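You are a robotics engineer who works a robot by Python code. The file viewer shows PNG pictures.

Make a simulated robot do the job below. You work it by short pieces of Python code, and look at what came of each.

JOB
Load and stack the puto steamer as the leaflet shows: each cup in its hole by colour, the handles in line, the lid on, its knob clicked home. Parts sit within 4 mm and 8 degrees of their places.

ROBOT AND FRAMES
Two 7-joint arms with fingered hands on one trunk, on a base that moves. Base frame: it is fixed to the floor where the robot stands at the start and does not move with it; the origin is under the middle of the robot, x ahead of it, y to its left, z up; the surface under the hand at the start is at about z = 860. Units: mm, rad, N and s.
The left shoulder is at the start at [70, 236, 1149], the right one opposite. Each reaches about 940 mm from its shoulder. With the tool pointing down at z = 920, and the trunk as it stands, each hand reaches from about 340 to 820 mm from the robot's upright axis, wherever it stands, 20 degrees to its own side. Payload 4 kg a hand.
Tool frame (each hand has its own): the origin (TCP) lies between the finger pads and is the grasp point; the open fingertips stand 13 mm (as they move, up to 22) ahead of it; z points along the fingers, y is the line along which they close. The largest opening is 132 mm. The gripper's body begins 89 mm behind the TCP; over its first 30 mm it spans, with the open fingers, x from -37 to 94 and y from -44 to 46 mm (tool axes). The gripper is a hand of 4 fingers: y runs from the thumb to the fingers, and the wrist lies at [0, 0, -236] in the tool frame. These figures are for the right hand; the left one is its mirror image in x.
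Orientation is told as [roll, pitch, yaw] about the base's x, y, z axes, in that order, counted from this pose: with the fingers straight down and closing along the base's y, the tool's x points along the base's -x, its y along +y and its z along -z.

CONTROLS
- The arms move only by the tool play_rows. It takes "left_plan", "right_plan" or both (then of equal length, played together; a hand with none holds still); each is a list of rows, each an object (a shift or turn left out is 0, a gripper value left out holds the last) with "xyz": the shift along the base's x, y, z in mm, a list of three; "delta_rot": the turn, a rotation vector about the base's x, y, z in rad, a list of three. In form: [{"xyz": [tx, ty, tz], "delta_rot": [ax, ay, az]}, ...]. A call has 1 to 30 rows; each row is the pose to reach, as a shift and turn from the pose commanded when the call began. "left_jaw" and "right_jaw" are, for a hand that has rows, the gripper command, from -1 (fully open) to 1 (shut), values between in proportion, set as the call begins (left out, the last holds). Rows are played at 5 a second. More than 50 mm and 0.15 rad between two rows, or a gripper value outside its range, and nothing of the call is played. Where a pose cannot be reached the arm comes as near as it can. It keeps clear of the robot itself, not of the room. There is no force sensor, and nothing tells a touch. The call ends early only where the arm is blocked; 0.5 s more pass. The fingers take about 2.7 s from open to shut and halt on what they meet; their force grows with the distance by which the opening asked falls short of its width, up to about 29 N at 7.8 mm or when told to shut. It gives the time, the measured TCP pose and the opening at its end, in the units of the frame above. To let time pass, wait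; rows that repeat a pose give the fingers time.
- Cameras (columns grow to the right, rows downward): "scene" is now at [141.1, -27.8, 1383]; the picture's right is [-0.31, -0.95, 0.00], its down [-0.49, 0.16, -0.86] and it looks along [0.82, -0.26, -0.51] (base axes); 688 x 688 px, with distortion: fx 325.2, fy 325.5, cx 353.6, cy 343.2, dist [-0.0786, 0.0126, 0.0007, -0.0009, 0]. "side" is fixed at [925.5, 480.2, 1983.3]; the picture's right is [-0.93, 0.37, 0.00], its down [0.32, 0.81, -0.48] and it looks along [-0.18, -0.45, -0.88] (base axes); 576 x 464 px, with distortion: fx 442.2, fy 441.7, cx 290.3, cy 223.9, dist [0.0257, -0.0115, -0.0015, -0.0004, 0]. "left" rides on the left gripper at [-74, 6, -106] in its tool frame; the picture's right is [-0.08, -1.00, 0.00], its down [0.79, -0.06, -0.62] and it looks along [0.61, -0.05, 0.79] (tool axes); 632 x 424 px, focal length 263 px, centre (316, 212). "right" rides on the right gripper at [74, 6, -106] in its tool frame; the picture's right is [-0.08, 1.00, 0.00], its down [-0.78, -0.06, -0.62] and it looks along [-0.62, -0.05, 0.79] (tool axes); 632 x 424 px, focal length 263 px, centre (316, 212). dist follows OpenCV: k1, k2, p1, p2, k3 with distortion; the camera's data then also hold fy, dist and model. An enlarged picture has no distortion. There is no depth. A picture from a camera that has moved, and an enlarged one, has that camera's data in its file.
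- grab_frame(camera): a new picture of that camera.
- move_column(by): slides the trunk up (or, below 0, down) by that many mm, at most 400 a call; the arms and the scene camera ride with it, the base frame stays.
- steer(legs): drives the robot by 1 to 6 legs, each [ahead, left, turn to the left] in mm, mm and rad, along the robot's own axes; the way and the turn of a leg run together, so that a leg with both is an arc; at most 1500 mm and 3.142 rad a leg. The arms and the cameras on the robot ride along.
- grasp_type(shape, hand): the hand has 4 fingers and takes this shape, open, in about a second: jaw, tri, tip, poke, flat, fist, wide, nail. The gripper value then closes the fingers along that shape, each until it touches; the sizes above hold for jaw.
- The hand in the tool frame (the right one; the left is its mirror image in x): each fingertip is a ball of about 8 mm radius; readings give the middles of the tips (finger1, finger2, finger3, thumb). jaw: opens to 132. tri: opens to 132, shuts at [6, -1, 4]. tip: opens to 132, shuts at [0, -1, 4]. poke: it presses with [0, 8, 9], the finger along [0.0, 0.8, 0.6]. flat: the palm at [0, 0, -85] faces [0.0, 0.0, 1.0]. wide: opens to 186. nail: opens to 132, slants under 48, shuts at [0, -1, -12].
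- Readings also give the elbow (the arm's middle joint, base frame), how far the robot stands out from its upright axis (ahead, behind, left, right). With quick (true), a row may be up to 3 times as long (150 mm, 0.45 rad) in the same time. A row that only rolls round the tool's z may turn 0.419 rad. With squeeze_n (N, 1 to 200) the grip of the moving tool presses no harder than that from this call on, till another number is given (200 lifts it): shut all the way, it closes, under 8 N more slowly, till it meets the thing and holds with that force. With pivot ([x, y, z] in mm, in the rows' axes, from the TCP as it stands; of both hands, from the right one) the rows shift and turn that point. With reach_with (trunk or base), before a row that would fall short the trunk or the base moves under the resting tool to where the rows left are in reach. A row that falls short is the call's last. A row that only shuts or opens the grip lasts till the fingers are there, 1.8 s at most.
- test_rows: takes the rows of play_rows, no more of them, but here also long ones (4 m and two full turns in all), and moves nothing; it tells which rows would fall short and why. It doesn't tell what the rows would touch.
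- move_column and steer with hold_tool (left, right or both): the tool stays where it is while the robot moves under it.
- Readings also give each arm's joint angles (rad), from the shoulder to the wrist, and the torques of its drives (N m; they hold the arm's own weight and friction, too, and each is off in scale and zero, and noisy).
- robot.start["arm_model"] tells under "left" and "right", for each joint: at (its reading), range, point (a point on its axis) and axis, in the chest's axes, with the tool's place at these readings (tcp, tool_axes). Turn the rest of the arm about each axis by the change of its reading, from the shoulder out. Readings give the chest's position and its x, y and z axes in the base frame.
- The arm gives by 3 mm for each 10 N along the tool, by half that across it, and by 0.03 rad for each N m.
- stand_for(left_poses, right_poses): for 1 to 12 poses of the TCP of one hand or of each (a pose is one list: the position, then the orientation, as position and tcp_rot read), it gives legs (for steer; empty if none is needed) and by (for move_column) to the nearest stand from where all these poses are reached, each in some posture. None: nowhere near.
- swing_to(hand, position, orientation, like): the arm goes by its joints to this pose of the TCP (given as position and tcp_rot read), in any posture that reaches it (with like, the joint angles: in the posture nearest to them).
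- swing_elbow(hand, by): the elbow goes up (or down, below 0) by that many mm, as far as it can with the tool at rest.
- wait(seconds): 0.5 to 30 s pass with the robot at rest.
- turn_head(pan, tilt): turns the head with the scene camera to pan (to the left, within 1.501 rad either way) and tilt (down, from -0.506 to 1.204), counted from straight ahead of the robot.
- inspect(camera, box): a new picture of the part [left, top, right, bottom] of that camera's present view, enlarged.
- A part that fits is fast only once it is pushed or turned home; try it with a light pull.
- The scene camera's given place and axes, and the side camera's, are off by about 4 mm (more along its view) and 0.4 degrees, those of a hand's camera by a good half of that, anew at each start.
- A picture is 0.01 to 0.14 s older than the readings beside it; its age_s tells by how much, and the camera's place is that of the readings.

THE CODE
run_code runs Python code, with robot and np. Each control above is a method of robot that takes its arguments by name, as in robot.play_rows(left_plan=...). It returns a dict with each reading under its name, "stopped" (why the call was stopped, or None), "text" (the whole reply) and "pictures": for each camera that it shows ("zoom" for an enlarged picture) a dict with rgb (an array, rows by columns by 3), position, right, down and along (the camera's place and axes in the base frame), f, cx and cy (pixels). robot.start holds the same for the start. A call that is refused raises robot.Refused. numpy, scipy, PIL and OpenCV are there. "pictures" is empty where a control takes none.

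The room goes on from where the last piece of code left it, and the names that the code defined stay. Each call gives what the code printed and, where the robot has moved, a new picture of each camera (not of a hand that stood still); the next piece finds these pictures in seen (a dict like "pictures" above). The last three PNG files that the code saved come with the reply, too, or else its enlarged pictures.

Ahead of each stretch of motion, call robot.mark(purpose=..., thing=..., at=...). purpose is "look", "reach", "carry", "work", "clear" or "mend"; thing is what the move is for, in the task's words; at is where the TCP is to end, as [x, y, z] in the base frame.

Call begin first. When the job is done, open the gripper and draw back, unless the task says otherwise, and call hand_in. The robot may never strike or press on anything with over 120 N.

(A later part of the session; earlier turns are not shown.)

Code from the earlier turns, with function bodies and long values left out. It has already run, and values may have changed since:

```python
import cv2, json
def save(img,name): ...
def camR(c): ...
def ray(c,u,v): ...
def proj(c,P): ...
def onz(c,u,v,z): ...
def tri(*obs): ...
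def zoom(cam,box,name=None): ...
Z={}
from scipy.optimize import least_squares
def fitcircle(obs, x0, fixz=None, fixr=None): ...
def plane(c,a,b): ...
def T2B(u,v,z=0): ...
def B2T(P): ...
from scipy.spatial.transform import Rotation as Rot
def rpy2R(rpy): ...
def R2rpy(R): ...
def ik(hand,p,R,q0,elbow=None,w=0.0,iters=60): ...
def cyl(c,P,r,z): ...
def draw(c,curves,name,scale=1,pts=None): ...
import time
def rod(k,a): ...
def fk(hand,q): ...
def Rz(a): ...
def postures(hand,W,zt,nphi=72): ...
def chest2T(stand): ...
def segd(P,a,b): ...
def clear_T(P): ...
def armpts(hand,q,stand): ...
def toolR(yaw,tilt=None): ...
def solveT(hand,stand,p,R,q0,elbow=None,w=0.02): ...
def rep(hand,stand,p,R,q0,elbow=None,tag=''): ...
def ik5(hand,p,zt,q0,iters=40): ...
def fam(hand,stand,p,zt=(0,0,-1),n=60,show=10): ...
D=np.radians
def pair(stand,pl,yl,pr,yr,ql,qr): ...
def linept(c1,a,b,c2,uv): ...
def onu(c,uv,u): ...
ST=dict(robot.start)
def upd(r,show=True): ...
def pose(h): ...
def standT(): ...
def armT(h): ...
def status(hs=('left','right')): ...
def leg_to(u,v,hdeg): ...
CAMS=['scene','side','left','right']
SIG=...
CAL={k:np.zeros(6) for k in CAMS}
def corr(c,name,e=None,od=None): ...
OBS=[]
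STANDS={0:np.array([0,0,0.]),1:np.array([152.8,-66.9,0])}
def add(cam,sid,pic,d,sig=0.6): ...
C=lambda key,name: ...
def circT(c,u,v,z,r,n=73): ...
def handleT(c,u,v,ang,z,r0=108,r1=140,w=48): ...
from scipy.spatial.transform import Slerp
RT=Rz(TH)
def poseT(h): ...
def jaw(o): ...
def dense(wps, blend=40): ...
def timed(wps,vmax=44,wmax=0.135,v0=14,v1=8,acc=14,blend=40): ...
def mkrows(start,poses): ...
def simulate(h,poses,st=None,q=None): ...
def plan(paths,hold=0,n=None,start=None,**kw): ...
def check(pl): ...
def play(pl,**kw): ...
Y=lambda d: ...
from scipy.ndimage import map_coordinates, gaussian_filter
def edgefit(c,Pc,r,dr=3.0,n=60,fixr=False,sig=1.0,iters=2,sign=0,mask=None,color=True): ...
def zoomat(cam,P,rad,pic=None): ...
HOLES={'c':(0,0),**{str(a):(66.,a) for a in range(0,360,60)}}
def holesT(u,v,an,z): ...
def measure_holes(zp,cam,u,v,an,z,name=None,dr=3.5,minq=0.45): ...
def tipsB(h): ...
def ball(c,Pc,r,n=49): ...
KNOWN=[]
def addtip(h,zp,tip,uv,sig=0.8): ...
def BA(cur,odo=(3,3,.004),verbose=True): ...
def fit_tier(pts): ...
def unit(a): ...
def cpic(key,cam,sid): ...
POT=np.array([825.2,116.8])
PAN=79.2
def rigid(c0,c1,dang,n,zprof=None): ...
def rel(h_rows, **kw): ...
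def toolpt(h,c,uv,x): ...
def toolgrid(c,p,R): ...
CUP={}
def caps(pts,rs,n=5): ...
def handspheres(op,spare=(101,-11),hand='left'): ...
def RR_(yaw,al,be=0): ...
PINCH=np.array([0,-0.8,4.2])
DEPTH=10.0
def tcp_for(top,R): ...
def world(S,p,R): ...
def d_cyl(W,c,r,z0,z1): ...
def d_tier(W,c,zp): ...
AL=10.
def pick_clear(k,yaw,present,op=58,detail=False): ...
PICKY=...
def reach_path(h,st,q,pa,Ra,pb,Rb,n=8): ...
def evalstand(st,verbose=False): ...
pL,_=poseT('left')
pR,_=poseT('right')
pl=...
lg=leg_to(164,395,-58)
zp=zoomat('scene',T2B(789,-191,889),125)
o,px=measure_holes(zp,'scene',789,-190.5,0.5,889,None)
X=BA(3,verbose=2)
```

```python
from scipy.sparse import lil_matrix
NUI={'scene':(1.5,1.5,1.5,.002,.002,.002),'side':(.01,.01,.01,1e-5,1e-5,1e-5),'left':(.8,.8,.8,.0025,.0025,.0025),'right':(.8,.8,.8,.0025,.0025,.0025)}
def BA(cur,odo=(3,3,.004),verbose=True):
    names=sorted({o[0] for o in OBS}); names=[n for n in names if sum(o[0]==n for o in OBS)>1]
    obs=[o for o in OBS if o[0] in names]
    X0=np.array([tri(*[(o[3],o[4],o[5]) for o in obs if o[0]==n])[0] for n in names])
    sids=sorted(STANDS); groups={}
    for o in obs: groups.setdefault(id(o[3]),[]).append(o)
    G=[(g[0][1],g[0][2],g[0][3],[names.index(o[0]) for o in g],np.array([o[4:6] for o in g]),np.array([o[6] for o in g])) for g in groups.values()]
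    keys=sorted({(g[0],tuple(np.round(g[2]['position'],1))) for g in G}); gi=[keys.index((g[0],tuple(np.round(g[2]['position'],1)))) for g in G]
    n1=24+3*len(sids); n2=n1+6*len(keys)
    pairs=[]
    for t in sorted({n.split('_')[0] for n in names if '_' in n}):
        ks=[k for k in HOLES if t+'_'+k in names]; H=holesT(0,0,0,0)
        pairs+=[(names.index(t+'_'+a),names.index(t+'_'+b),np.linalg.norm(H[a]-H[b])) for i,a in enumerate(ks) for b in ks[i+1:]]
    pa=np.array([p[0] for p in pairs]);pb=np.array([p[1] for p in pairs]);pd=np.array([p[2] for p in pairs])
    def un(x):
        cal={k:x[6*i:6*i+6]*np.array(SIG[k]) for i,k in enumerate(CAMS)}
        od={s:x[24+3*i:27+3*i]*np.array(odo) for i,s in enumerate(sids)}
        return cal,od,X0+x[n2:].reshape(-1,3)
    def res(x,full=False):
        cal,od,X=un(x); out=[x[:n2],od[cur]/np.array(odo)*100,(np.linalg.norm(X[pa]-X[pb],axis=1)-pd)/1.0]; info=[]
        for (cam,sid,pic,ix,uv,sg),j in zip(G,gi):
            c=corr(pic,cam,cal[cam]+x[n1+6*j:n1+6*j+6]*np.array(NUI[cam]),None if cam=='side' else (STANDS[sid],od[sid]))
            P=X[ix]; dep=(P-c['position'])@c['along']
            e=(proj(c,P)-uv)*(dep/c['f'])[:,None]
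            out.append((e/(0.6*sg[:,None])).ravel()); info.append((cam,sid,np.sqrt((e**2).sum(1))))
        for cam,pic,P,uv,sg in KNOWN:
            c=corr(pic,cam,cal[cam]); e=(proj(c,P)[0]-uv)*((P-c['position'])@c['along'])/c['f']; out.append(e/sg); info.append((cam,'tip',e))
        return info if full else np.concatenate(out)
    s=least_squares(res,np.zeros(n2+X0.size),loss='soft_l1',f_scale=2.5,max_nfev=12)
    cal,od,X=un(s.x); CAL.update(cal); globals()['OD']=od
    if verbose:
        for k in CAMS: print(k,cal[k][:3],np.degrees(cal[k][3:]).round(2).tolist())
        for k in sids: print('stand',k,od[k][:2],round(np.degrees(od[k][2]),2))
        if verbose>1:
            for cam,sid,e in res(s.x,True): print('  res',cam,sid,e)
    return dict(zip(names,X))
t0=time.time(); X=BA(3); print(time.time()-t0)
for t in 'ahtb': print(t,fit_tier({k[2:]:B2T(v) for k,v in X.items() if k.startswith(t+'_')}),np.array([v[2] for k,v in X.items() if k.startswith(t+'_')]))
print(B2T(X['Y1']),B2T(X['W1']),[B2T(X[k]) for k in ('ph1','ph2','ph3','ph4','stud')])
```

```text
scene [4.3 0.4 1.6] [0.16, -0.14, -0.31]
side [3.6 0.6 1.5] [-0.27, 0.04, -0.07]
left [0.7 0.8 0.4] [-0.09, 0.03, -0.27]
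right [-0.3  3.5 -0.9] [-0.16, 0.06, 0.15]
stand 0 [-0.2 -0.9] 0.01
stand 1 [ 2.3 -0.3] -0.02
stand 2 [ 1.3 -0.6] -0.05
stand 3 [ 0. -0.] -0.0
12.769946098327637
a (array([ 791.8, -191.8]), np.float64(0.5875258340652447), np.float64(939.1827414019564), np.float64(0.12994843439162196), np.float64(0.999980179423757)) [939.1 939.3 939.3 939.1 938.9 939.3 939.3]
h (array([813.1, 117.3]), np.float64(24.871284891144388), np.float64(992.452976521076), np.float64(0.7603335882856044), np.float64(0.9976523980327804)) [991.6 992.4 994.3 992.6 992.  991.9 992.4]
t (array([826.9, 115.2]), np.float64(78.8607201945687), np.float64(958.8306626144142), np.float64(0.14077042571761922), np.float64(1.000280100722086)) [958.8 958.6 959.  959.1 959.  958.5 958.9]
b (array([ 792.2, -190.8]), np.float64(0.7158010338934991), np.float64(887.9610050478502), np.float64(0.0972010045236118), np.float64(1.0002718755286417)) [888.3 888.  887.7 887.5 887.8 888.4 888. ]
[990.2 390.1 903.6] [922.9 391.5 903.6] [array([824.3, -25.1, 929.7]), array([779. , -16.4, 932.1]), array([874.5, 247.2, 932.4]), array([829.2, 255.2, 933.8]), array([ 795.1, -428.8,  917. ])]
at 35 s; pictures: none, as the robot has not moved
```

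```python
TIER=np.array([826.3,114.8]); TAN=78.8; ZPL=958.3; ZTOP=899.
present=set(CUP); placed=[]
Z['l3_cups']=zoom('left',[385,0,590,100])
def scene_clear(p,R,op,held=False,skip=None,hand='left'):
    W=world(np.vstack(handspheres(op,(102,-11.3),hand)),p,R); out={}
    if held:
        top=p+R@PINCH+[0,0,DEPTH]; a=np.linspace(0,2*np.pi,16,endpoint=False)
        Cc=[[top[0]+r*np.cos(t),top[1]+r*np.sin(t),top[2]-dz,0.] for r,dz in ((24,0),(22.5,11),(21,22.5),(16.5,32.5)) for t in a]; W=np.vstack([W,Cc])
    out['tray cups']=min([d_cyl(W,CUP[j],24 if j!='K' else 17,865,ZTOP if j!='K' else 888) for j in present if j!=skip]+[99])
    dl,ds,dw=clear_T(W[:,:3]); out['leaf']=(dl-W[:,3]).min(); out['wall']=(1078-W[:,0]-W[:,3]).min()
    r=np.hypot(W[:,0]-TIER[0],W[:,1]-TIER[1]); out['rim']=(np.hypot(np.maximum(np.abs(r-109.5)-2,0),np.maximum(W[:,2]-ZPL-38,0))-W[:,3]).min()
    E=unit(TAN); al=np.abs((W[:,:2]-TIER)@E); ac=np.abs((W[:,:2]-TIER)@[-E[1],E[0]])
    out['handle']=(np.linalg.norm(np.maximum(np.c_[np.abs(al-125)-14,ac-23,W[:,2]-ZPL-28],0),axis=1)-W[:,3]).min()
    out['placed']=min([d_cyl(W,c,24,ZPL,ZPL+22.5) for c in placed]+[99])
    return out
def checkhand(pl,op,held=False,skip=None,hand='left'):
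    ps=[poseT(hand)]+pl['poses'][hand]; m={}
    for (p0,Ra),(p1,Rb) in zip(ps[:-1],ps[1:]):
        sl=Slerp([0,1],Rot.from_matrix([Ra,Rb]))
        for t in (.25,.5,.75,1):
            for k,v in scene_clear(p0+(p1-p0)*t,sl(t).as_matrix(),op,held,skip,hand).items(): m[k]=min(m.get(k,1e9),v)
    print('  hand',{k:round(float(v),1) for k,v in m.items()}); return m
k='Y1'; R=RR_(PICKY[k],AL); g=tcp_for([*CUP[k],ZTOP],R)
pl=plan({'left':[(g+[-15,-12,62],None,30),(g+[0,0,28],R)]})
checkhand(pl,58); check(pl)
```

```text
hand {'tray cups': 8.8, 'leaf': 16.3, 'wall': 15.3, 'rim': 43.6, 'handle': 27.6, 'placed': 99.0}
  sim left leaf 164 shelf 76 wall 52 err 0 q end [1.9, 1.13, -2.54, 0.8, -1.17, 0.73, -0.03]
  rows 7 every row is in reach
at 35 s; pictures: scene, side, 106_zoom.png
```

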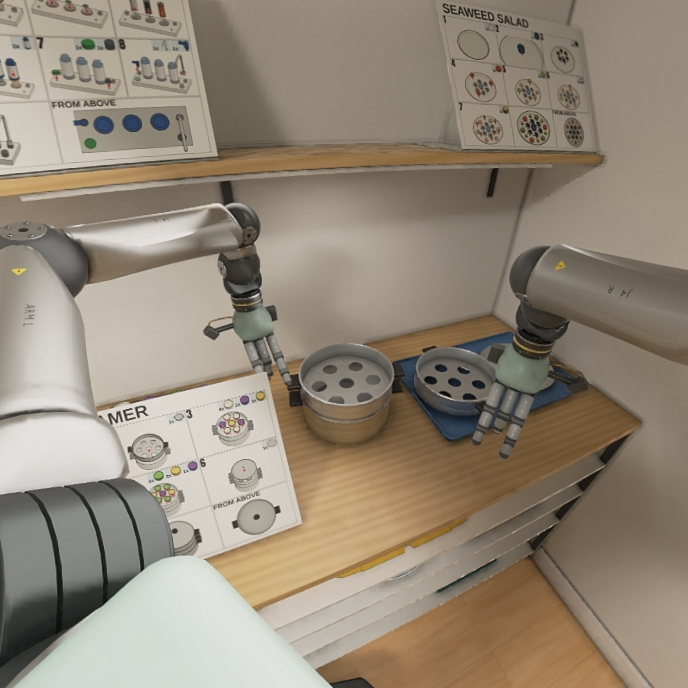

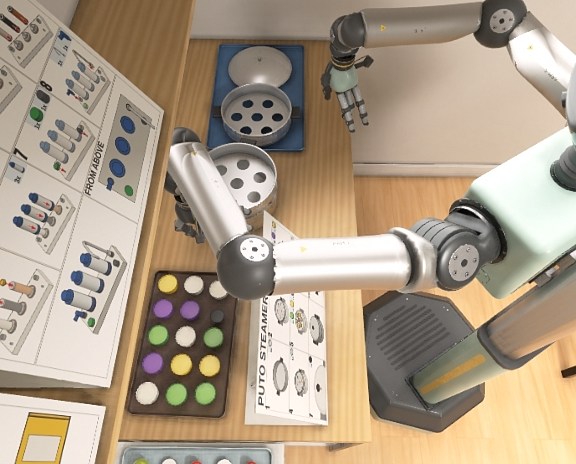

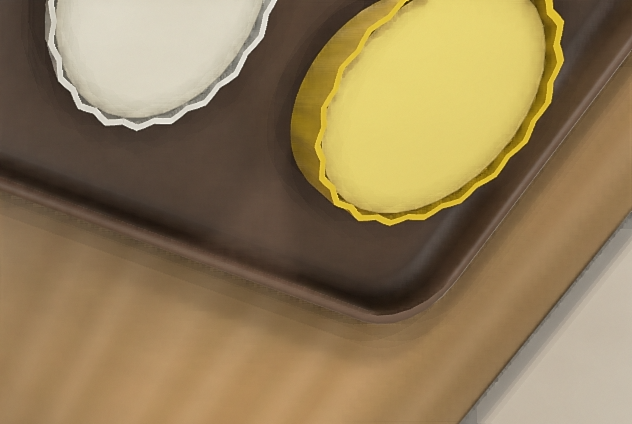

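```python
c=corr(Z['l3_cups'],'left'); w=[B2T(onz(c,u,v,862)) for u,v in [(460,422),(630,213)]]; print('wall foot',w)
for z in (895,899,903):
    Pc,r,q,rms,pts=edgefit(c,T2B(*B2T(onz(c,440,95,z))),24,dr=2.5,sig=1.0); print(z,B2T(Pc),r,q)
if min(w[0][0],w[1][0])>1070:
    robot.mark(purpose='reach',thing='yellow cup for the middle hole',at=T2B(*g).round().tolist())
    r=play(pl); status(('left',)); print(ST['left_fingertips'])
```

```text
wall foot [array([1078.3,  324.2,  862. ]), array([1077.8,  386.3,  862. ])]
895 [993.2 391.  895. ] 24.231696617003937 0.48333333333333334
899 [991.  390.6 899. ] 23.82309023955558 0.5
903 [988.9 390.3 903. ] 23.40083371432474 0.48333333333333334
t 38.0 stand u 163 v 400 h -57.7 chest 1269
  left [991.7 388.2 921.5] rpyT [  9.9   0.1 136.8] open 58.2 q [1.89, 1.18, -2.4, 0.82, -1.26, 0.61, -0.09] elb [ 748.  507. 1294.] leaf 162 shelf 142 wall 55
[[-22.4, 102.5, -12.5], [-0.1, 36.7, 5.0], [23.0, 103.5, -11.2], [0.4, -37.6, 3.5]]
at 38 s; pictures: scene, left, side
```

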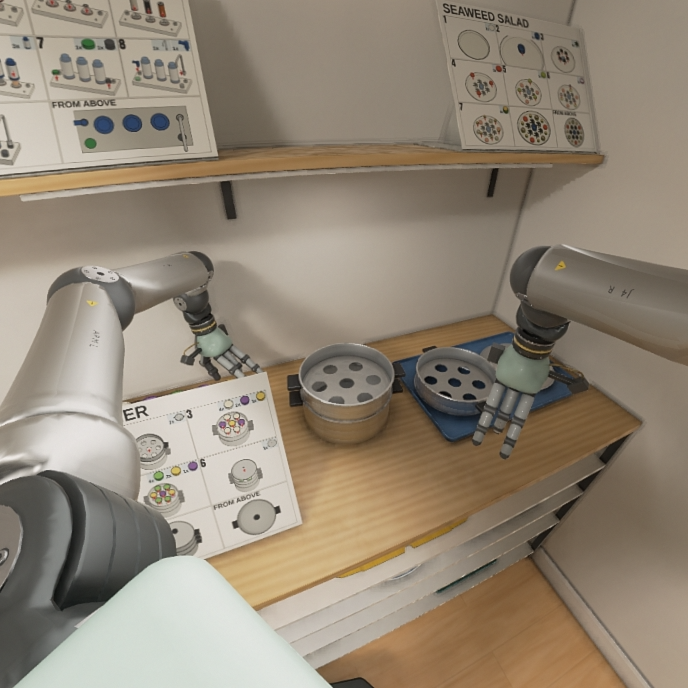

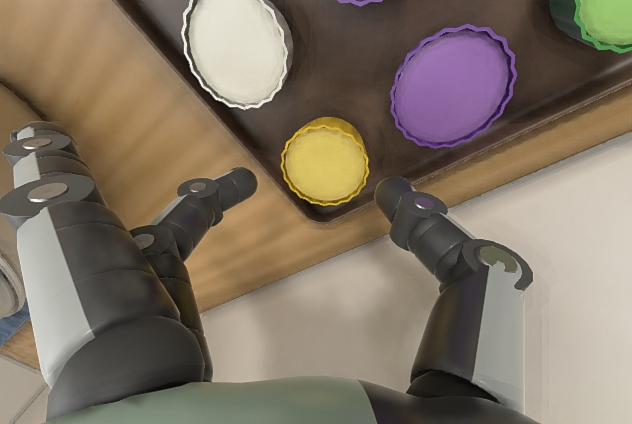

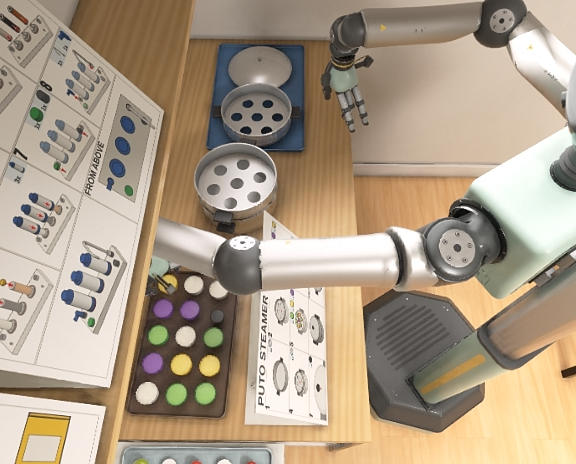

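```python
def rectify(c,P,half=32,res=0.125,Rp=None):
    # top view of the plane through P (table frame); right = -v, up = +u
    g=np.arange(-half,half+1e-6,res); A,Bq=np.meshgrid(g,g)
    Q=np.stack([-Bq,-A,0*A],-1).reshape(-1,3)
    if Rp is not None: Q=Q@Rp.T
    uv=proj(c,(np.array(P,float)+Q)@RT.T).astype(np.float32).reshape(len(g),len(g),2)
    return cv2.remap(np.ascontiguousarray(c['rgb']),uv[...,0],uv[...,1],cv2.INTER_CUBIC)
zp=zoomat('left',T2B(*CUP['Y1'],ZTOP),38); Z['lY1']=zp; c=corr(zp,'left')
zp2=zoomat('left',T2B(*CUP['P1'],ZTOP),42); c2=corr(zp2,'left'); Z['lP1']=zp2
zp3=zoomat('left',T2B(*CUP['W1'],ZTOP),42); c3=corr(zp3,'left'); Z['lW1']=zp3
save(np.hstack([rectify(c,[*CUP['Y1'],ZTOP]),rectify(c2,[*CUP['P1'],ZTOP]),rectify(c3,[*CUP['W1'],ZTOP])]),'o1.png')
```

```text
at 38 s; pictures: o1.png
```

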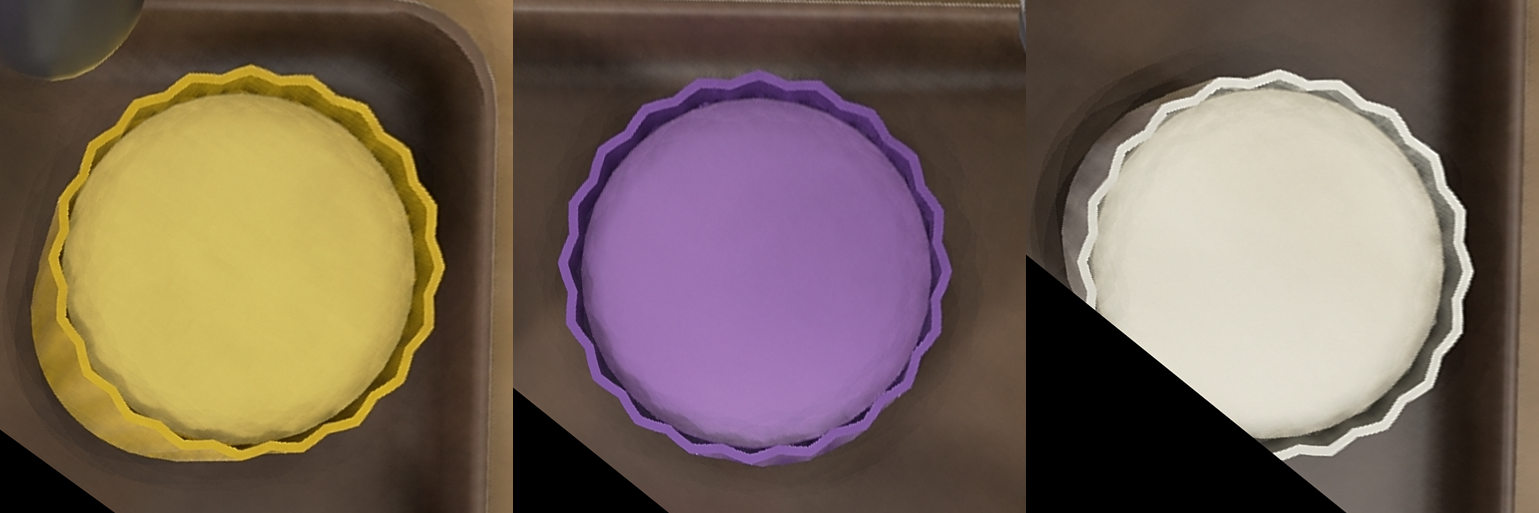

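```python
from scipy.optimize import minimize
def star(phi,s=1.0,off=0.0,n=4):
    a=phi+np.arange(41)*np.pi/20; r=np.where(np.arange(41)%2==0,24.75,23.45)*s+off
    V=np.c_[r*np.cos(a),r*np.sin(a)]; t=(np.arange(n)+.5)/n
    return (V[:-1,None]*(1-t)[None,:,None]+V[1:,None]*t[None,:,None]).reshape(-1,2)
def cupfit(c,P,rng_=4.0,fixs=None,Rp=None,name=None):
    res=0.125; half=34; im=rectify(c,P,half,res,Rp).astype(float); valid=im.sum(2)>0
    g=np.log(gaussian_filter(im.mean(2),1.3)+8); n=g.shape[0]; vf=gaussian_filter(valid.astype(float),4)>0.98
    def samp(xy,G): return map_coordinates(G,[(half-xy[...,0])/res,(half-xy[...,1])/res],order=1,mode='nearest')
    def score(cs,phi,s):
        cs=np.atleast_2d(cs)[:,None]; m=samp(cs+star(phi,s,-0.35),g); o=samp(cs+star(phi,s,0.35),g)
        m2=samp(cs+star(phi,s,-0.85),g); i=samp(cs+star(phi,s,-1.55),g); v=samp(cs+star(phi,s,0.35),vf.astype(float))
        return ((np.tanh((m-o)/0.25)+np.tanh((m2-i)/0.15))*v).mean(1)/2
    gx=np.arange(-rng_,rng_+.01,0.4); cs=np.stack(np.meshgrid(gx,gx),-1).reshape(-1,2); best=(-9,)
    for s in ([fixs] if fixs else [0.975,1,1.025]):
        for phi in np.arange(6)*np.pi/60:
            sc=score(cs,phi,s); j=sc.argmax()
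            if sc[j]>best[0]: best=(sc[j],cs[j],phi,s)
    f=lambda x:-score(x[:2],x[2]/24,fixs or x[3]/24)[0]
    x0=np.r_[best[1],best[2]*24,best[3]*24]; o=minimize(f,x0,method='Nelder-Mead',options=dict(initial_simplex=np.vstack([x0,x0+0.3*np.eye(4)]),xatol=.01,fatol=1e-4))
    d=np.r_[o.x[:2],0]; s=fixs or o.x[3]/24
    if name is not None:
        im=im.astype(np.uint8).copy(); xy=o.x[:2]+star(o.x[2]/24,s,0,1)
        for x,y in xy: cv2.circle(im,(int(round((half-y)/res)),int(round((half-x)/res))),2,(255,0,0),-1)
        name.append(im)
    return np.array(P,float)+(d if Rp is None else Rp@d),s,-o.fun
ims=[]
for k,key in (('Y1','lY1'),('P1','lP1'),('W1','lW1')):
    c=corr(Z[key],'left'); P,s,q=cupfit(c,[*CUP[k],ZTOP],name=ims); print(k,P,'scale %.3f q %.2f'%(s,q),'cam',B2T(c['position']))
    if k=='Y1': o1=(c,*proj(c,T2B(*P))[0])
    if k=='W1': w1=(c,*proj(c,T2B(*P))[0])
c=corr(Z['l3_cups'],'left'); P,s,q=cupfit(c,[*CUP['Y1'],ZTOP]); print(P,s,q,B2T(c['position'])); o2=(c,*proj(c,T2B(*P))[0])
P,s,q=cupfit(c,[*CUP['W1'],ZTOP]); print(P,s,q); w2=(c,*proj(c,T2B(*P))[0])
for a,b in ((o1,o2),(w1,w2)):
    t=tri(a,b); print('tri',B2T(t[0]),t[1])
c=corr(Z['si_tray'],'side')
for k in CUP:
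    if k!='K':
        P,s,q=cupfit(c,[*CUP[k],ZTOP]); print(k,P,'scale %.3f q %.2f'%(s,q))
save(np.hstack(ims),'o1.png')
```

```text
Y1 [991.  390.9 899. ] scale 1.009 q 0.90 cam [ 948.4  448.6 1027. ]
P1 [992.3 458.3 899. ] scale 1.005 q 0.96 cam [ 948.4  448.6 1027. ]
W1 [922.5 392.6 899. ] scale 1.007 q 0.73 cam [ 948.4  448.6 1027. ]
[991.  390.5 899. ] 0.9969899591195016 0.6413895314549057 [ 865.3  371.  1132.7]
[923.  392.3 899. ] 0.9962540804217586 0.479709911756555
tri [991.2 390.6 898.5] [0.1, 0.1]
tri [922.7 392.5 899.1] [0.3, 0.3]
Y1 [992.7 388.2 899. ] scale 1.000 q 0.74
W1 [924.7 390.1 899. ] scale 0.999 q 0.81
W2 [858.8 401.1 899. ] scale 1.000 q 0.86
P1 [994.3 455.2 899. ] scale 1.003 q 0.65
P2 [926.3 457.  899. ] scale 1.004 q 0.69
G1 [996.  522.2 899. ] scale 1.007 q 0.62
W3 [928.1 524.1 899. ] scale 1.000 q 0.88
G2 [860.1 525.9 899. ] scale 1.007 q 0.72
P3 [997.7 589.2 899. ] scale 1.004 q 0.70
Y2 [929.7 590.9 899. ] scale 1.004 q 0.83
Y3 [861.8 592.8 899. ] scale 1.004 q 0.83
W4 [999.4 656.1 899. ] scale 1.000 q 0.85
G3 [931.3 657.9 899. ] scale 1.007 q 0.71
G4 [865.3 655.  899. ] scale 1.007 q 0.75
at 38 s; pictures: o1.png
```

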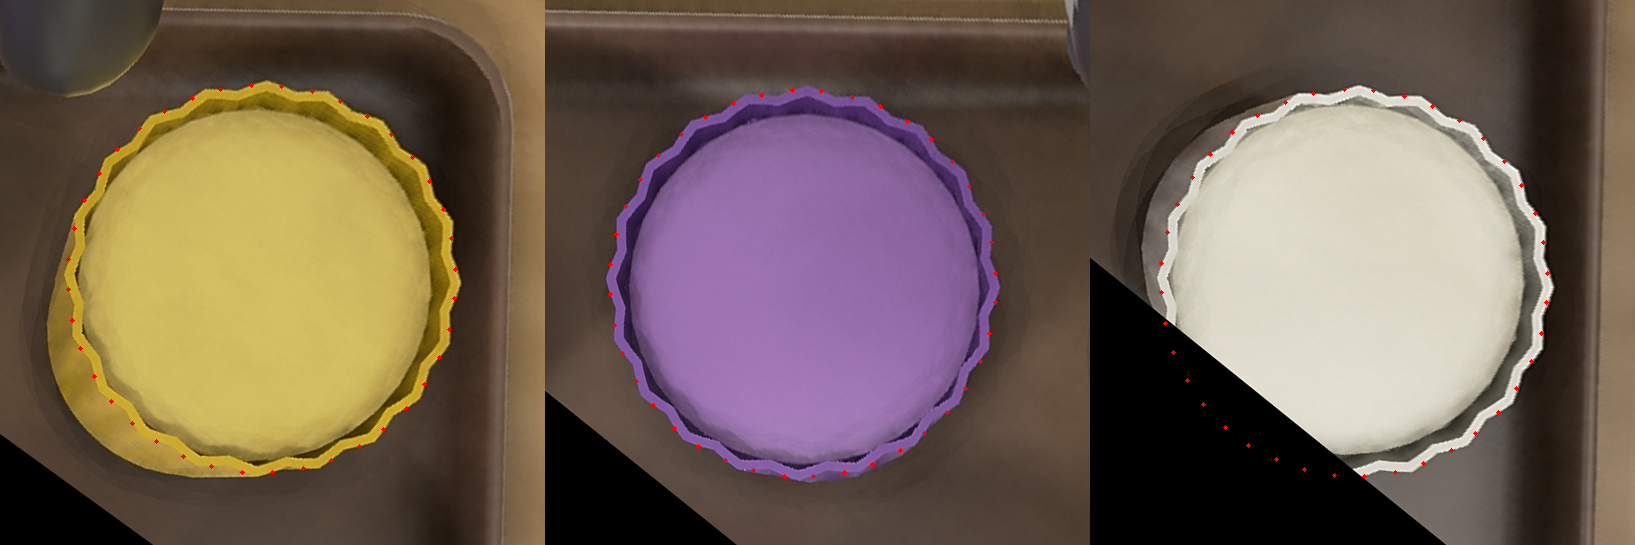

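```python
for k in list(CUP):
    if k!='K': CUP[k]=cupfit(c,[*CUP[k],ZTOP],fixs=1.003)[0][:2]+[-1.9,2.7]
CUP['Y1']=np.array([991.0,390.9])
k='Y1'; R=RR_(PICKY[k],AL); g=tcp_for([*CUP[k],ZTOP],R); print(g)
p,_=poseT('left')
pl=plan({'left':[([g[0],g[1],p[2]-12],R,8),(g+[0,0,0.5],R)]},v0=10,v1=4,acc=6); checkhand(pl,58,skip=k); print(len(pl['poses']['left']))
r=play(pl); status(('left',))
zp=zoomat('left',T2B(*CUP[k],ZTOP),45); print(cupfit(corr(zp,'left'),[*CUP[k],ZTOP]))
```

```text
[991.  390.9 893.3]
  hand {'tray cups': 8.2, 'leaf': 128.9, 'wall': 16.0, 'rim': 99.3, 'handle': 76.8, 'placed': 99.0}
3
t 39.1 stand u 163 v 400 h -57.7 chest 1269
  left [990.6 391.  892.8] rpyT [ 10.   -0.2 137.1] open 58.2 q [1.74, 1.18, -2.26, 0.78, -1.24, 0.59, -0.11] elb [ 749.  504. 1275.] leaf 143 shelf 162 wall 55
(array([989.1, 391.8, 899. ]), np.float64(0.9994254862629554), np.float64(0.8824251099441808))
at 39 s; pictures: scene, left, side, 119_zoom.png
```

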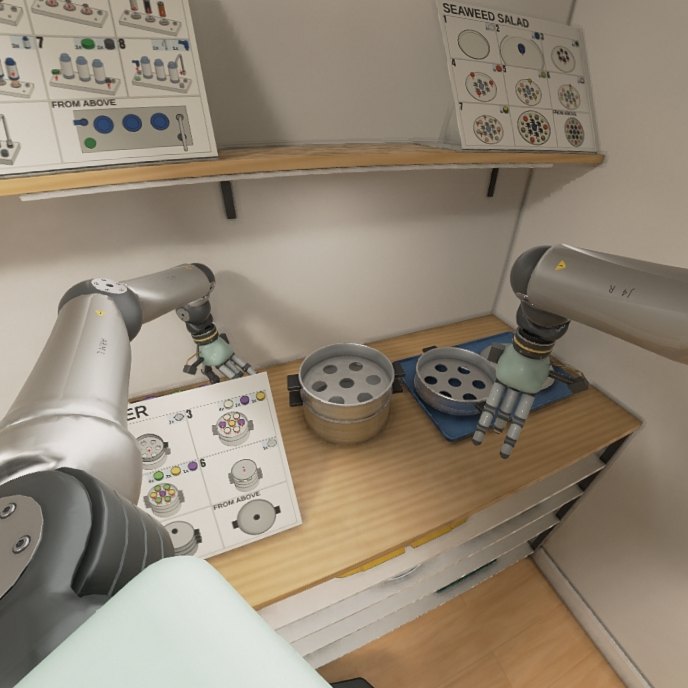

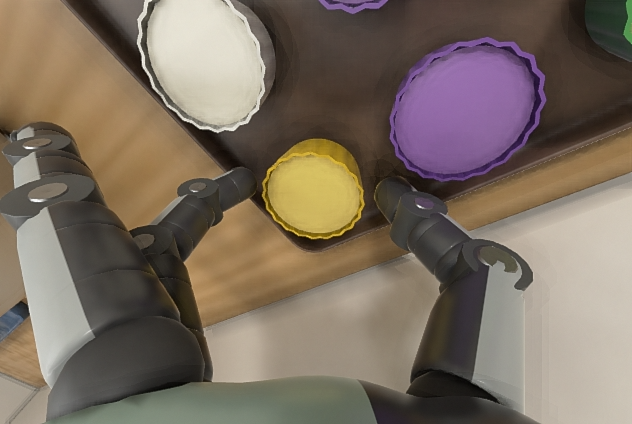

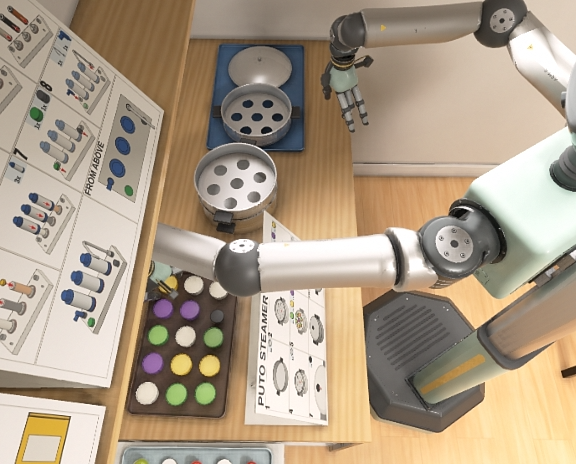

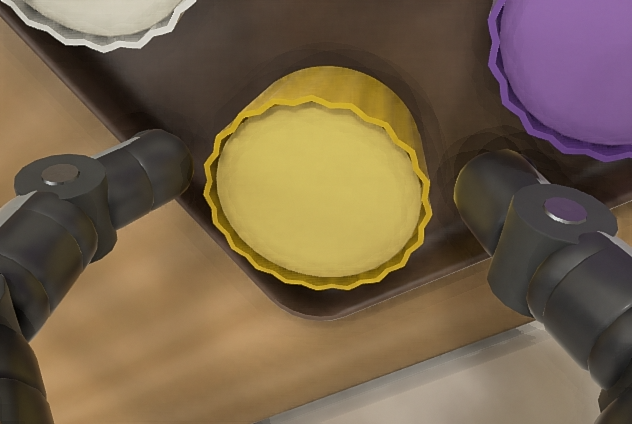

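```python
r=upd(robot.play_rows(left_plan=[{}],left_jaw=jaw(42),squeeze_n=9)); status(('left',)); print(ST['left_fingertips'])
zp=zoomat('left',T2B(*CUP[k],ZTOP),45); print(cupfit(corr(zp,'left'),[*CUP[k],ZTOP]))
```

```text
t 40.6 stand u 163 v 400 h -57.7 chest 1269
  left [990.7 391.1 892.8] rpyT [ 10.   -0.2 137.1] open 42.1 q [1.74, 1.18, -2.26, 0.78, -1.24, 0.59, -0.1] elb [ 749.  504. 1275.] leaf 143 shelf 162 wall 55
[[-23.2, 93.5, -5.2], [0.4, 29.1, 4.8], [23.3, 94.3, -5.0], [0.1, -30.8, 2.8]]
(array([990.6, 392.9, 899. ]), np.float64(0.9995785876470059), np.float64(0.8635005336887159))
at 41 s; pictures: scene, left, side, 123_zoom.png
```

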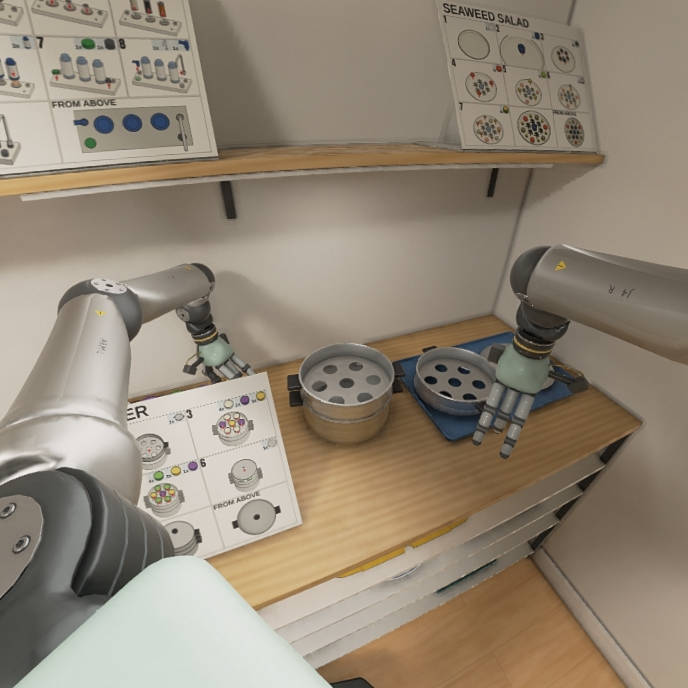

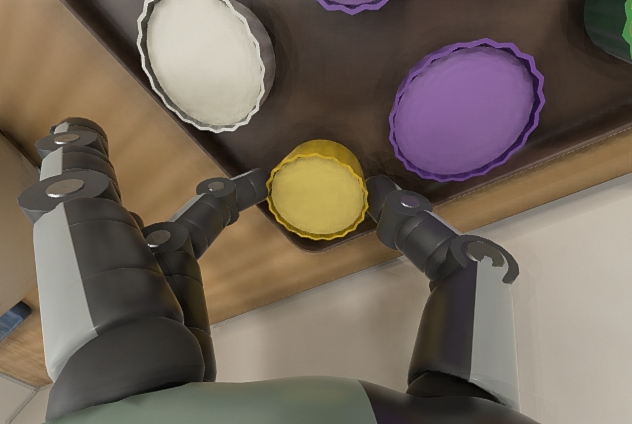

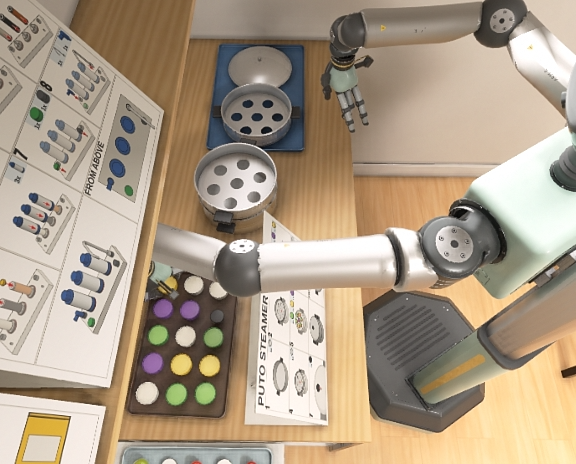

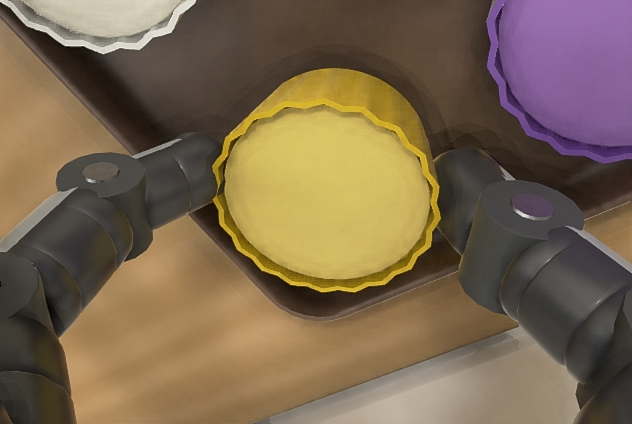

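```python
def inhand(guess=None,ims=None):
    p,R=poseT('left'); g0=p+R@(guess if guess is not None else CUPT)
    zp=zoomat('left',T2B(*g0),45); P,s,q=cupfit(corr(zp,'left'),g0,name=ims)
    return P,R.T@(P-p),s,q
p,R=poseT('left'); CUPT=R.T@(np.array([990.6,392.9,899])-p); print(CUPT)
robot.mark(purpose='carry',thing='yellow cup to the middle hole',at=T2B(*TIER,979).round().tolist())
r=rel({'left':[(0,0,4),(0,0,10)]}); status(('left',)); print(ST['left_fingertips'])
print(inhand())
```

```text
[-1.3 -0.2 -6.3]
t 41.5 stand u 163 v 400 h -57.7 chest 1269
  left [990.8 392.2 903.7] rpyT [ 10.   -0.1 137.1] open 42.9 q [1.77, 1.19, -2.26, 0.78, -1.27, 0.58, -0.12] elb [ 749.  505. 1279.] leaf 148 shelf 156 wall 55
[[-22.6, 86.6, -1.0], [0.4, 29.1, 4.8], [22.9, 86.2, -1.3], [0.1, -30.8, 2.8]]
(array([991.8, 394.8, 909.9]), array([-1.1, -1.4, -6.5]), np.float64(0.9932093069554466), np.float64(0.7897698678091155))
at 41 s; pictures: scene, left, side, 127_zoom.png
```

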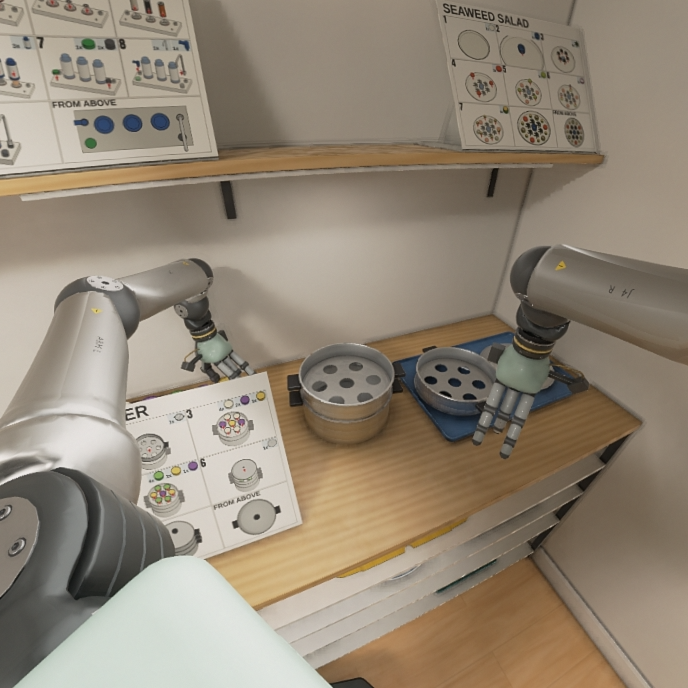

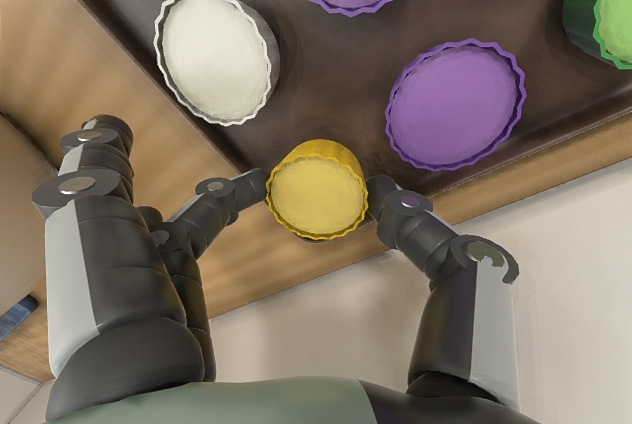

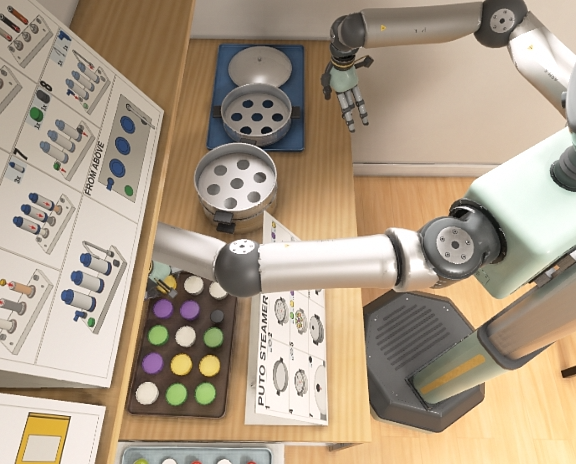

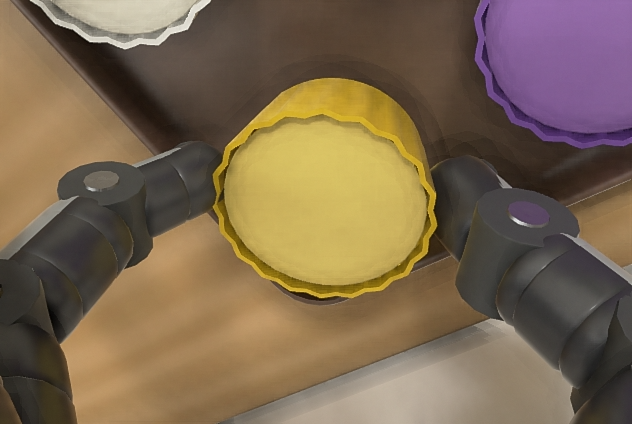

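```python
SP=[(43,(80,2)),(43,(86.4,-1.1)),(46,(94,-5.2)),(52,(100,-10.2)),(55,(102.5,-11.6))]
SS=[np.vstack(handspheres(o,s)) for o,s in SP]
def ringclear(de,al,be,hr,gam=0,cw=False):
    # hole at (66,0); be>0 leans the wrist toward the camera side
    yaw=de if not cw else 180-de; Rg=RR_(yaw,al,be); Qx=Rz(D(yaw))@rod([1,0,0.],D(gam))@Rz(-D(yaw))
    dep=5.2+31.7*np.sin(D(al-1.3)); foot=np.array([66,0,hr]); p=foot+Qx@(np.array([0,0,22.5-dep])-Rg@PINCH); R=Qx@Rg
    out=[]
    for S in SS:
        W=world(S,p,R); rim,pl_=d_tier(W,(0,0),0); s=-1 if cw else 1
        out.append([rim,pl_,d_cyl(W,66*unit(60*s),24,0,22.5),d_cyl(W,66*unit(-60*s),24,0,22.5)])
    return np.array(out)
print((RR_(0,0,10)@[0,0,-236]))
for al in (10,):
  for be in (-20,-10,0,10,20):
    for gam in (0,4):
        best=max(((min(o[1:,0].min(),o[:,3].min()+1),de,o) for de in range(-14,22,2) for o in [ringclear(de,al,be,5,gam)]),key=lambda t:t[0])
        o=best[2]; print('al',al,'be',be,'gam',gam,'best delta',best[1],'rim',o[:,0],'plate %.1f nbr f %.1f t %.1f'%tuple(o[:,1:].min(0)))
```

```text
[ 41.    0.  232.4]
al 10 be -20 gam 0 best delta 20 rim [0.5 1.1 4.6 6.9 6.1] plate 2.3 nbr f -4.7 t 7.8
al 10 be -20 gam 4 best delta 16 rim [2.4 5.5 5.3 4.3 3.8] plate -0.3 nbr f 0.9 t 3.6
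al 10 be -10 gam 0 best delta 2 rim [-2.9  1.3  0.3  0.1  1.1] plate 2.3 nbr f -0.8 t -0.6
al 10 be -10 gam 4 best delta 8 rim [-3.   1.7  8.   7.1  6.6] plate -0.2 nbr f 4.7 t 1.2
al 10 be 0 gam 0 best delta 2 rim [-3.8  1.   1.8  3.8  5.1] plate 2.3 nbr f 3.2 t 2.4
al 10 be 0 gam 4 best delta 2 rim [-3.2  2.   7.9  7.1  6.7] plate -0.2 nbr f 7.3 t 0.2
al 10 be 10 gam 0 best delta 0 rim [-2.   2.8  2.8  6.9  7.3] plate 2.3 nbr f 7.1 t 3.9
al 10 be 10 gam 4 best delta 0 rim [-2.2  3.1  5.   4.4  4.1] plate -0.2 nbr f 8.2 t 2.0
al 10 be 20 gam 0 best delta -2 rim [-0.4  4.3  4.8  3.7  3.2] plate 2.3 nbr f 8.1 t 4.7
al 10 be 20 gam 4 best delta -6 rim [2.1 2.3 2.1 1.5 1.3] plate -0.3 nbr f 11.1 t 0.4
at 41 s; pictures: none, as the robot has not moved
```

```python
present.discard('Y1'); CUPT=np.array([-1.1,-1.2,-6.3])
def carry_plan(hole,yaw,be=0,hover=6.,via=None):
    p,R0_=poseT('left'); R=RR_(yaw,AL,be); tgt=np.array([*hole,ZPL+32.5+hover])-R@CUPT
    zc=ZPL+38+27+10   # TCP height at which the foot clears the rim by 10
    d=p[:2]-TIER; d/=np.linalg.norm(d); entry=TIER+d*150
    w=[([p[0]-2,p[1]-1,max(p[2]+12,945)],R0_,18)]
    w+=via if via is not None else [([*(TIER+d*175),zc+2],None,50)]
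    w+=[([tgt[0],tgt[1],zc+2],R,30),(tgt,R)]
    return plan({'left':w},v0=10,v1=6,acc=12),tgt
H=holesT(*TIER,TAN,ZPL)
pl,tgt=carry_plan(H['c'][:2],137); print(tgt); checkhand(pl,43,held=True); ok=check(pl)
if ok:
    r=play(pl,squeeze_n=4); status(('left',)); print(ST['left_fingertips'])
```

```text
[825.6 112.4 990.8]
  hand {'tray cups': 13.2, 'leaf': 75.8, 'wall': 16.2, 'rim': 12.2, 'handle': 21.8, 'placed': 99.0}
  sim left leaf 152 shelf 66 wall 54 err 0 q end [1.92, 0.88, -2.11, 1.29, -1.28, 0.42, 0.67]
  rows 12 every row is in reach
t 45.0 stand u 163 v 400 h -57.7 chest 1269
  left [825.7 111.9 991.1] rpyT [ 10.   -0.2 137.1] open 42.8 q [1.96, 0.9, -2.12, 1.34, -1.27, 0.42, 0.7] elb [ 740.  414. 1342.] leaf 199 shelf 113 wall 220
[[-22.9, 88.4, -1.9], [0.4, 29.1, 4.8], [23.3, 88.0, -2.8], [0.1, -30.8, 2.8]]
at 45 s; pictures: scene, left, side
```

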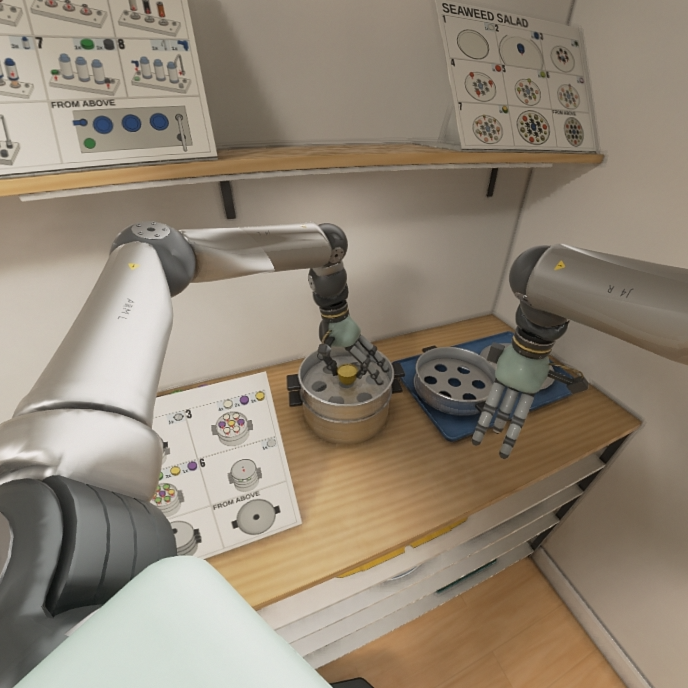

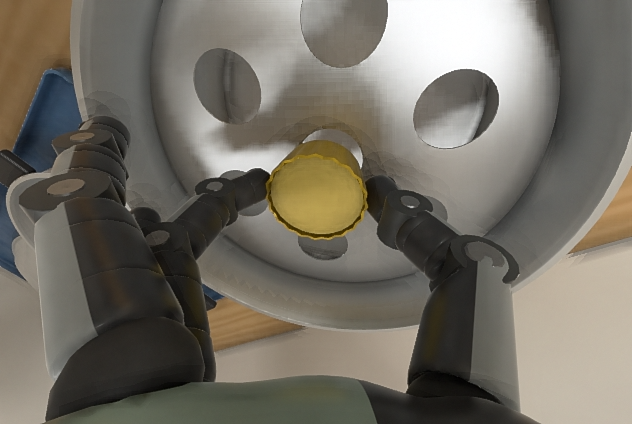

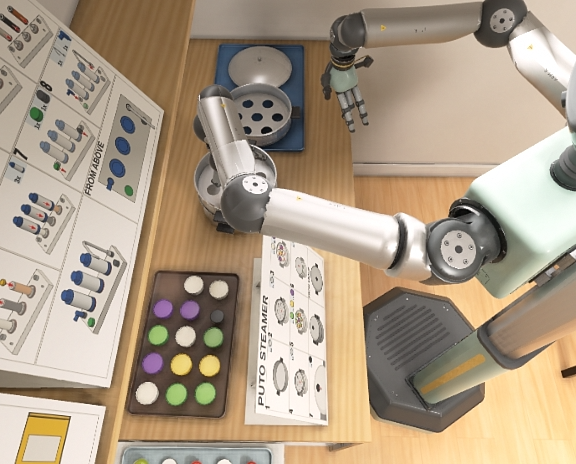

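```python
def tierfit(cam,keys=None,name=None,zp=None,fixz=None):
    zp=zp or (zoomat(cam,T2B(*TIER,ZPL),125) if cam!='left' else robot.grab_frame(camera='left')['pictures']['left']); c=corr(zp,cam)
    H=holesT(*TIER,TAN,ZPL); rays=[]; allp=[]; used=[]
    for k in (keys or H):
        Pc,r,q,rms,pts=edgefit(c,T2B(*H[k]),18.45,dr=3.5,fixr=True,sig=0.7,n=72)
        if q>0.22 and np.linalg.norm(B2T(Pc)-H[k])<4.5:
            used.append((k,round(q,2))); allp+=list(pts); rays+=[(k,*[B2T(x) for x in ray(c,*uv)]) for uv in pts]
    if not rays: return None
    O=np.array([r[1] for r in rays]);Dd=np.array([r[2] for r in rays]); ks=[r[0] for r in rays]
    def res(x):
        z=fixz or x[3]; P=O+Dd*((z-O[:,2])/Dd[:,2])[:,None]; Hh=holesT(x[0],x[1],x[2],z)
        return np.r_[np.linalg.norm(P[:,:2]-np.array([Hh[k][:2] for k in ks]),axis=1)-18.45,(x[2]-TAN)/1.0,(x[3]-ZPL)/1.0]
    s=least_squares(res,[*TIER,TAN,ZPL],loss='cauchy',f_scale=0.25)
    if name: draw(c,[circT(c,*h,18.45) for h in holesT(*s.x[:3],fixz or s.x[3]).values()],name,scale=1.6,pts=allp[::3])
    print('   tier',cam,s.x,'med %.2f'%np.median(np.abs(s.fun)),used); return s.x
ims=[]; P,ct,s,q=inhand(ims=ims); print('cup',P,ct,'scale %.3f q %.2f'%(s,q))
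x=tierfit('left',name='o1.png'); tierfit('left',fixz=ZPL)
zp=zoomat('scene',T2B(*TIER,ZPL+15),90); xs=tierfit('scene',zp=zp,fixz=ZPL); print('cup in scene',cupfit(corr(zp,'scene'),P))
c=corr(zp,'scene'); draw(c,[circT(c,*P,24),circT(c,*P[:2],P[2]-22.5,21),circT(c,*P[:2],P[2]-32.5,16.5),circT(c,*TIER,ZPL,18.45)],'o2.png',scale=1.5)
```

```text
cup [826.5 113.8 997.1] [-0.7 -0.9 -6.2] scale 0.990 q 0.58
   tier left [825.3 116.5  79.  958.2] med 0.09 [('c', np.float64(0.5)), ('0', np.float64(0.78)), ('60', np.float64(0.6)), ('120', np.float64(0.9)), ('180', np.float64(0.42)), ('240', np.float64(0.61)), ('300', np.float64(0.32))]
   tier left [825.2 116.5  79.  958.3] med 0.10 [('c', np.float64(0.5)), ('0', np.float64(0.79)), ('60', np.float64(0.6)), ('120', np.float64(0.9)), ('180', np.float64(0.43)), ('240', np.float64(0.58)), ('300', np.float64(0.35))]
   tier scene [827.4 115.   78.7 958.3] med 0.11 [('c', np.float64(0.62)), ('0', np.float64(1.0)), ('60', np.float64(0.6)), ('120', np.float64(0.71)), ('180', np.float64(0.54)), ('240', np.float64(0.22)), ('300', np.float64(0.44))]
cup in scene (array([827.9, 111.8, 997.1]), np.float64(0.9958701641553764), np.float64(0.570849676523291))
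at 45 s; pictures: o1.png, o2.png
```

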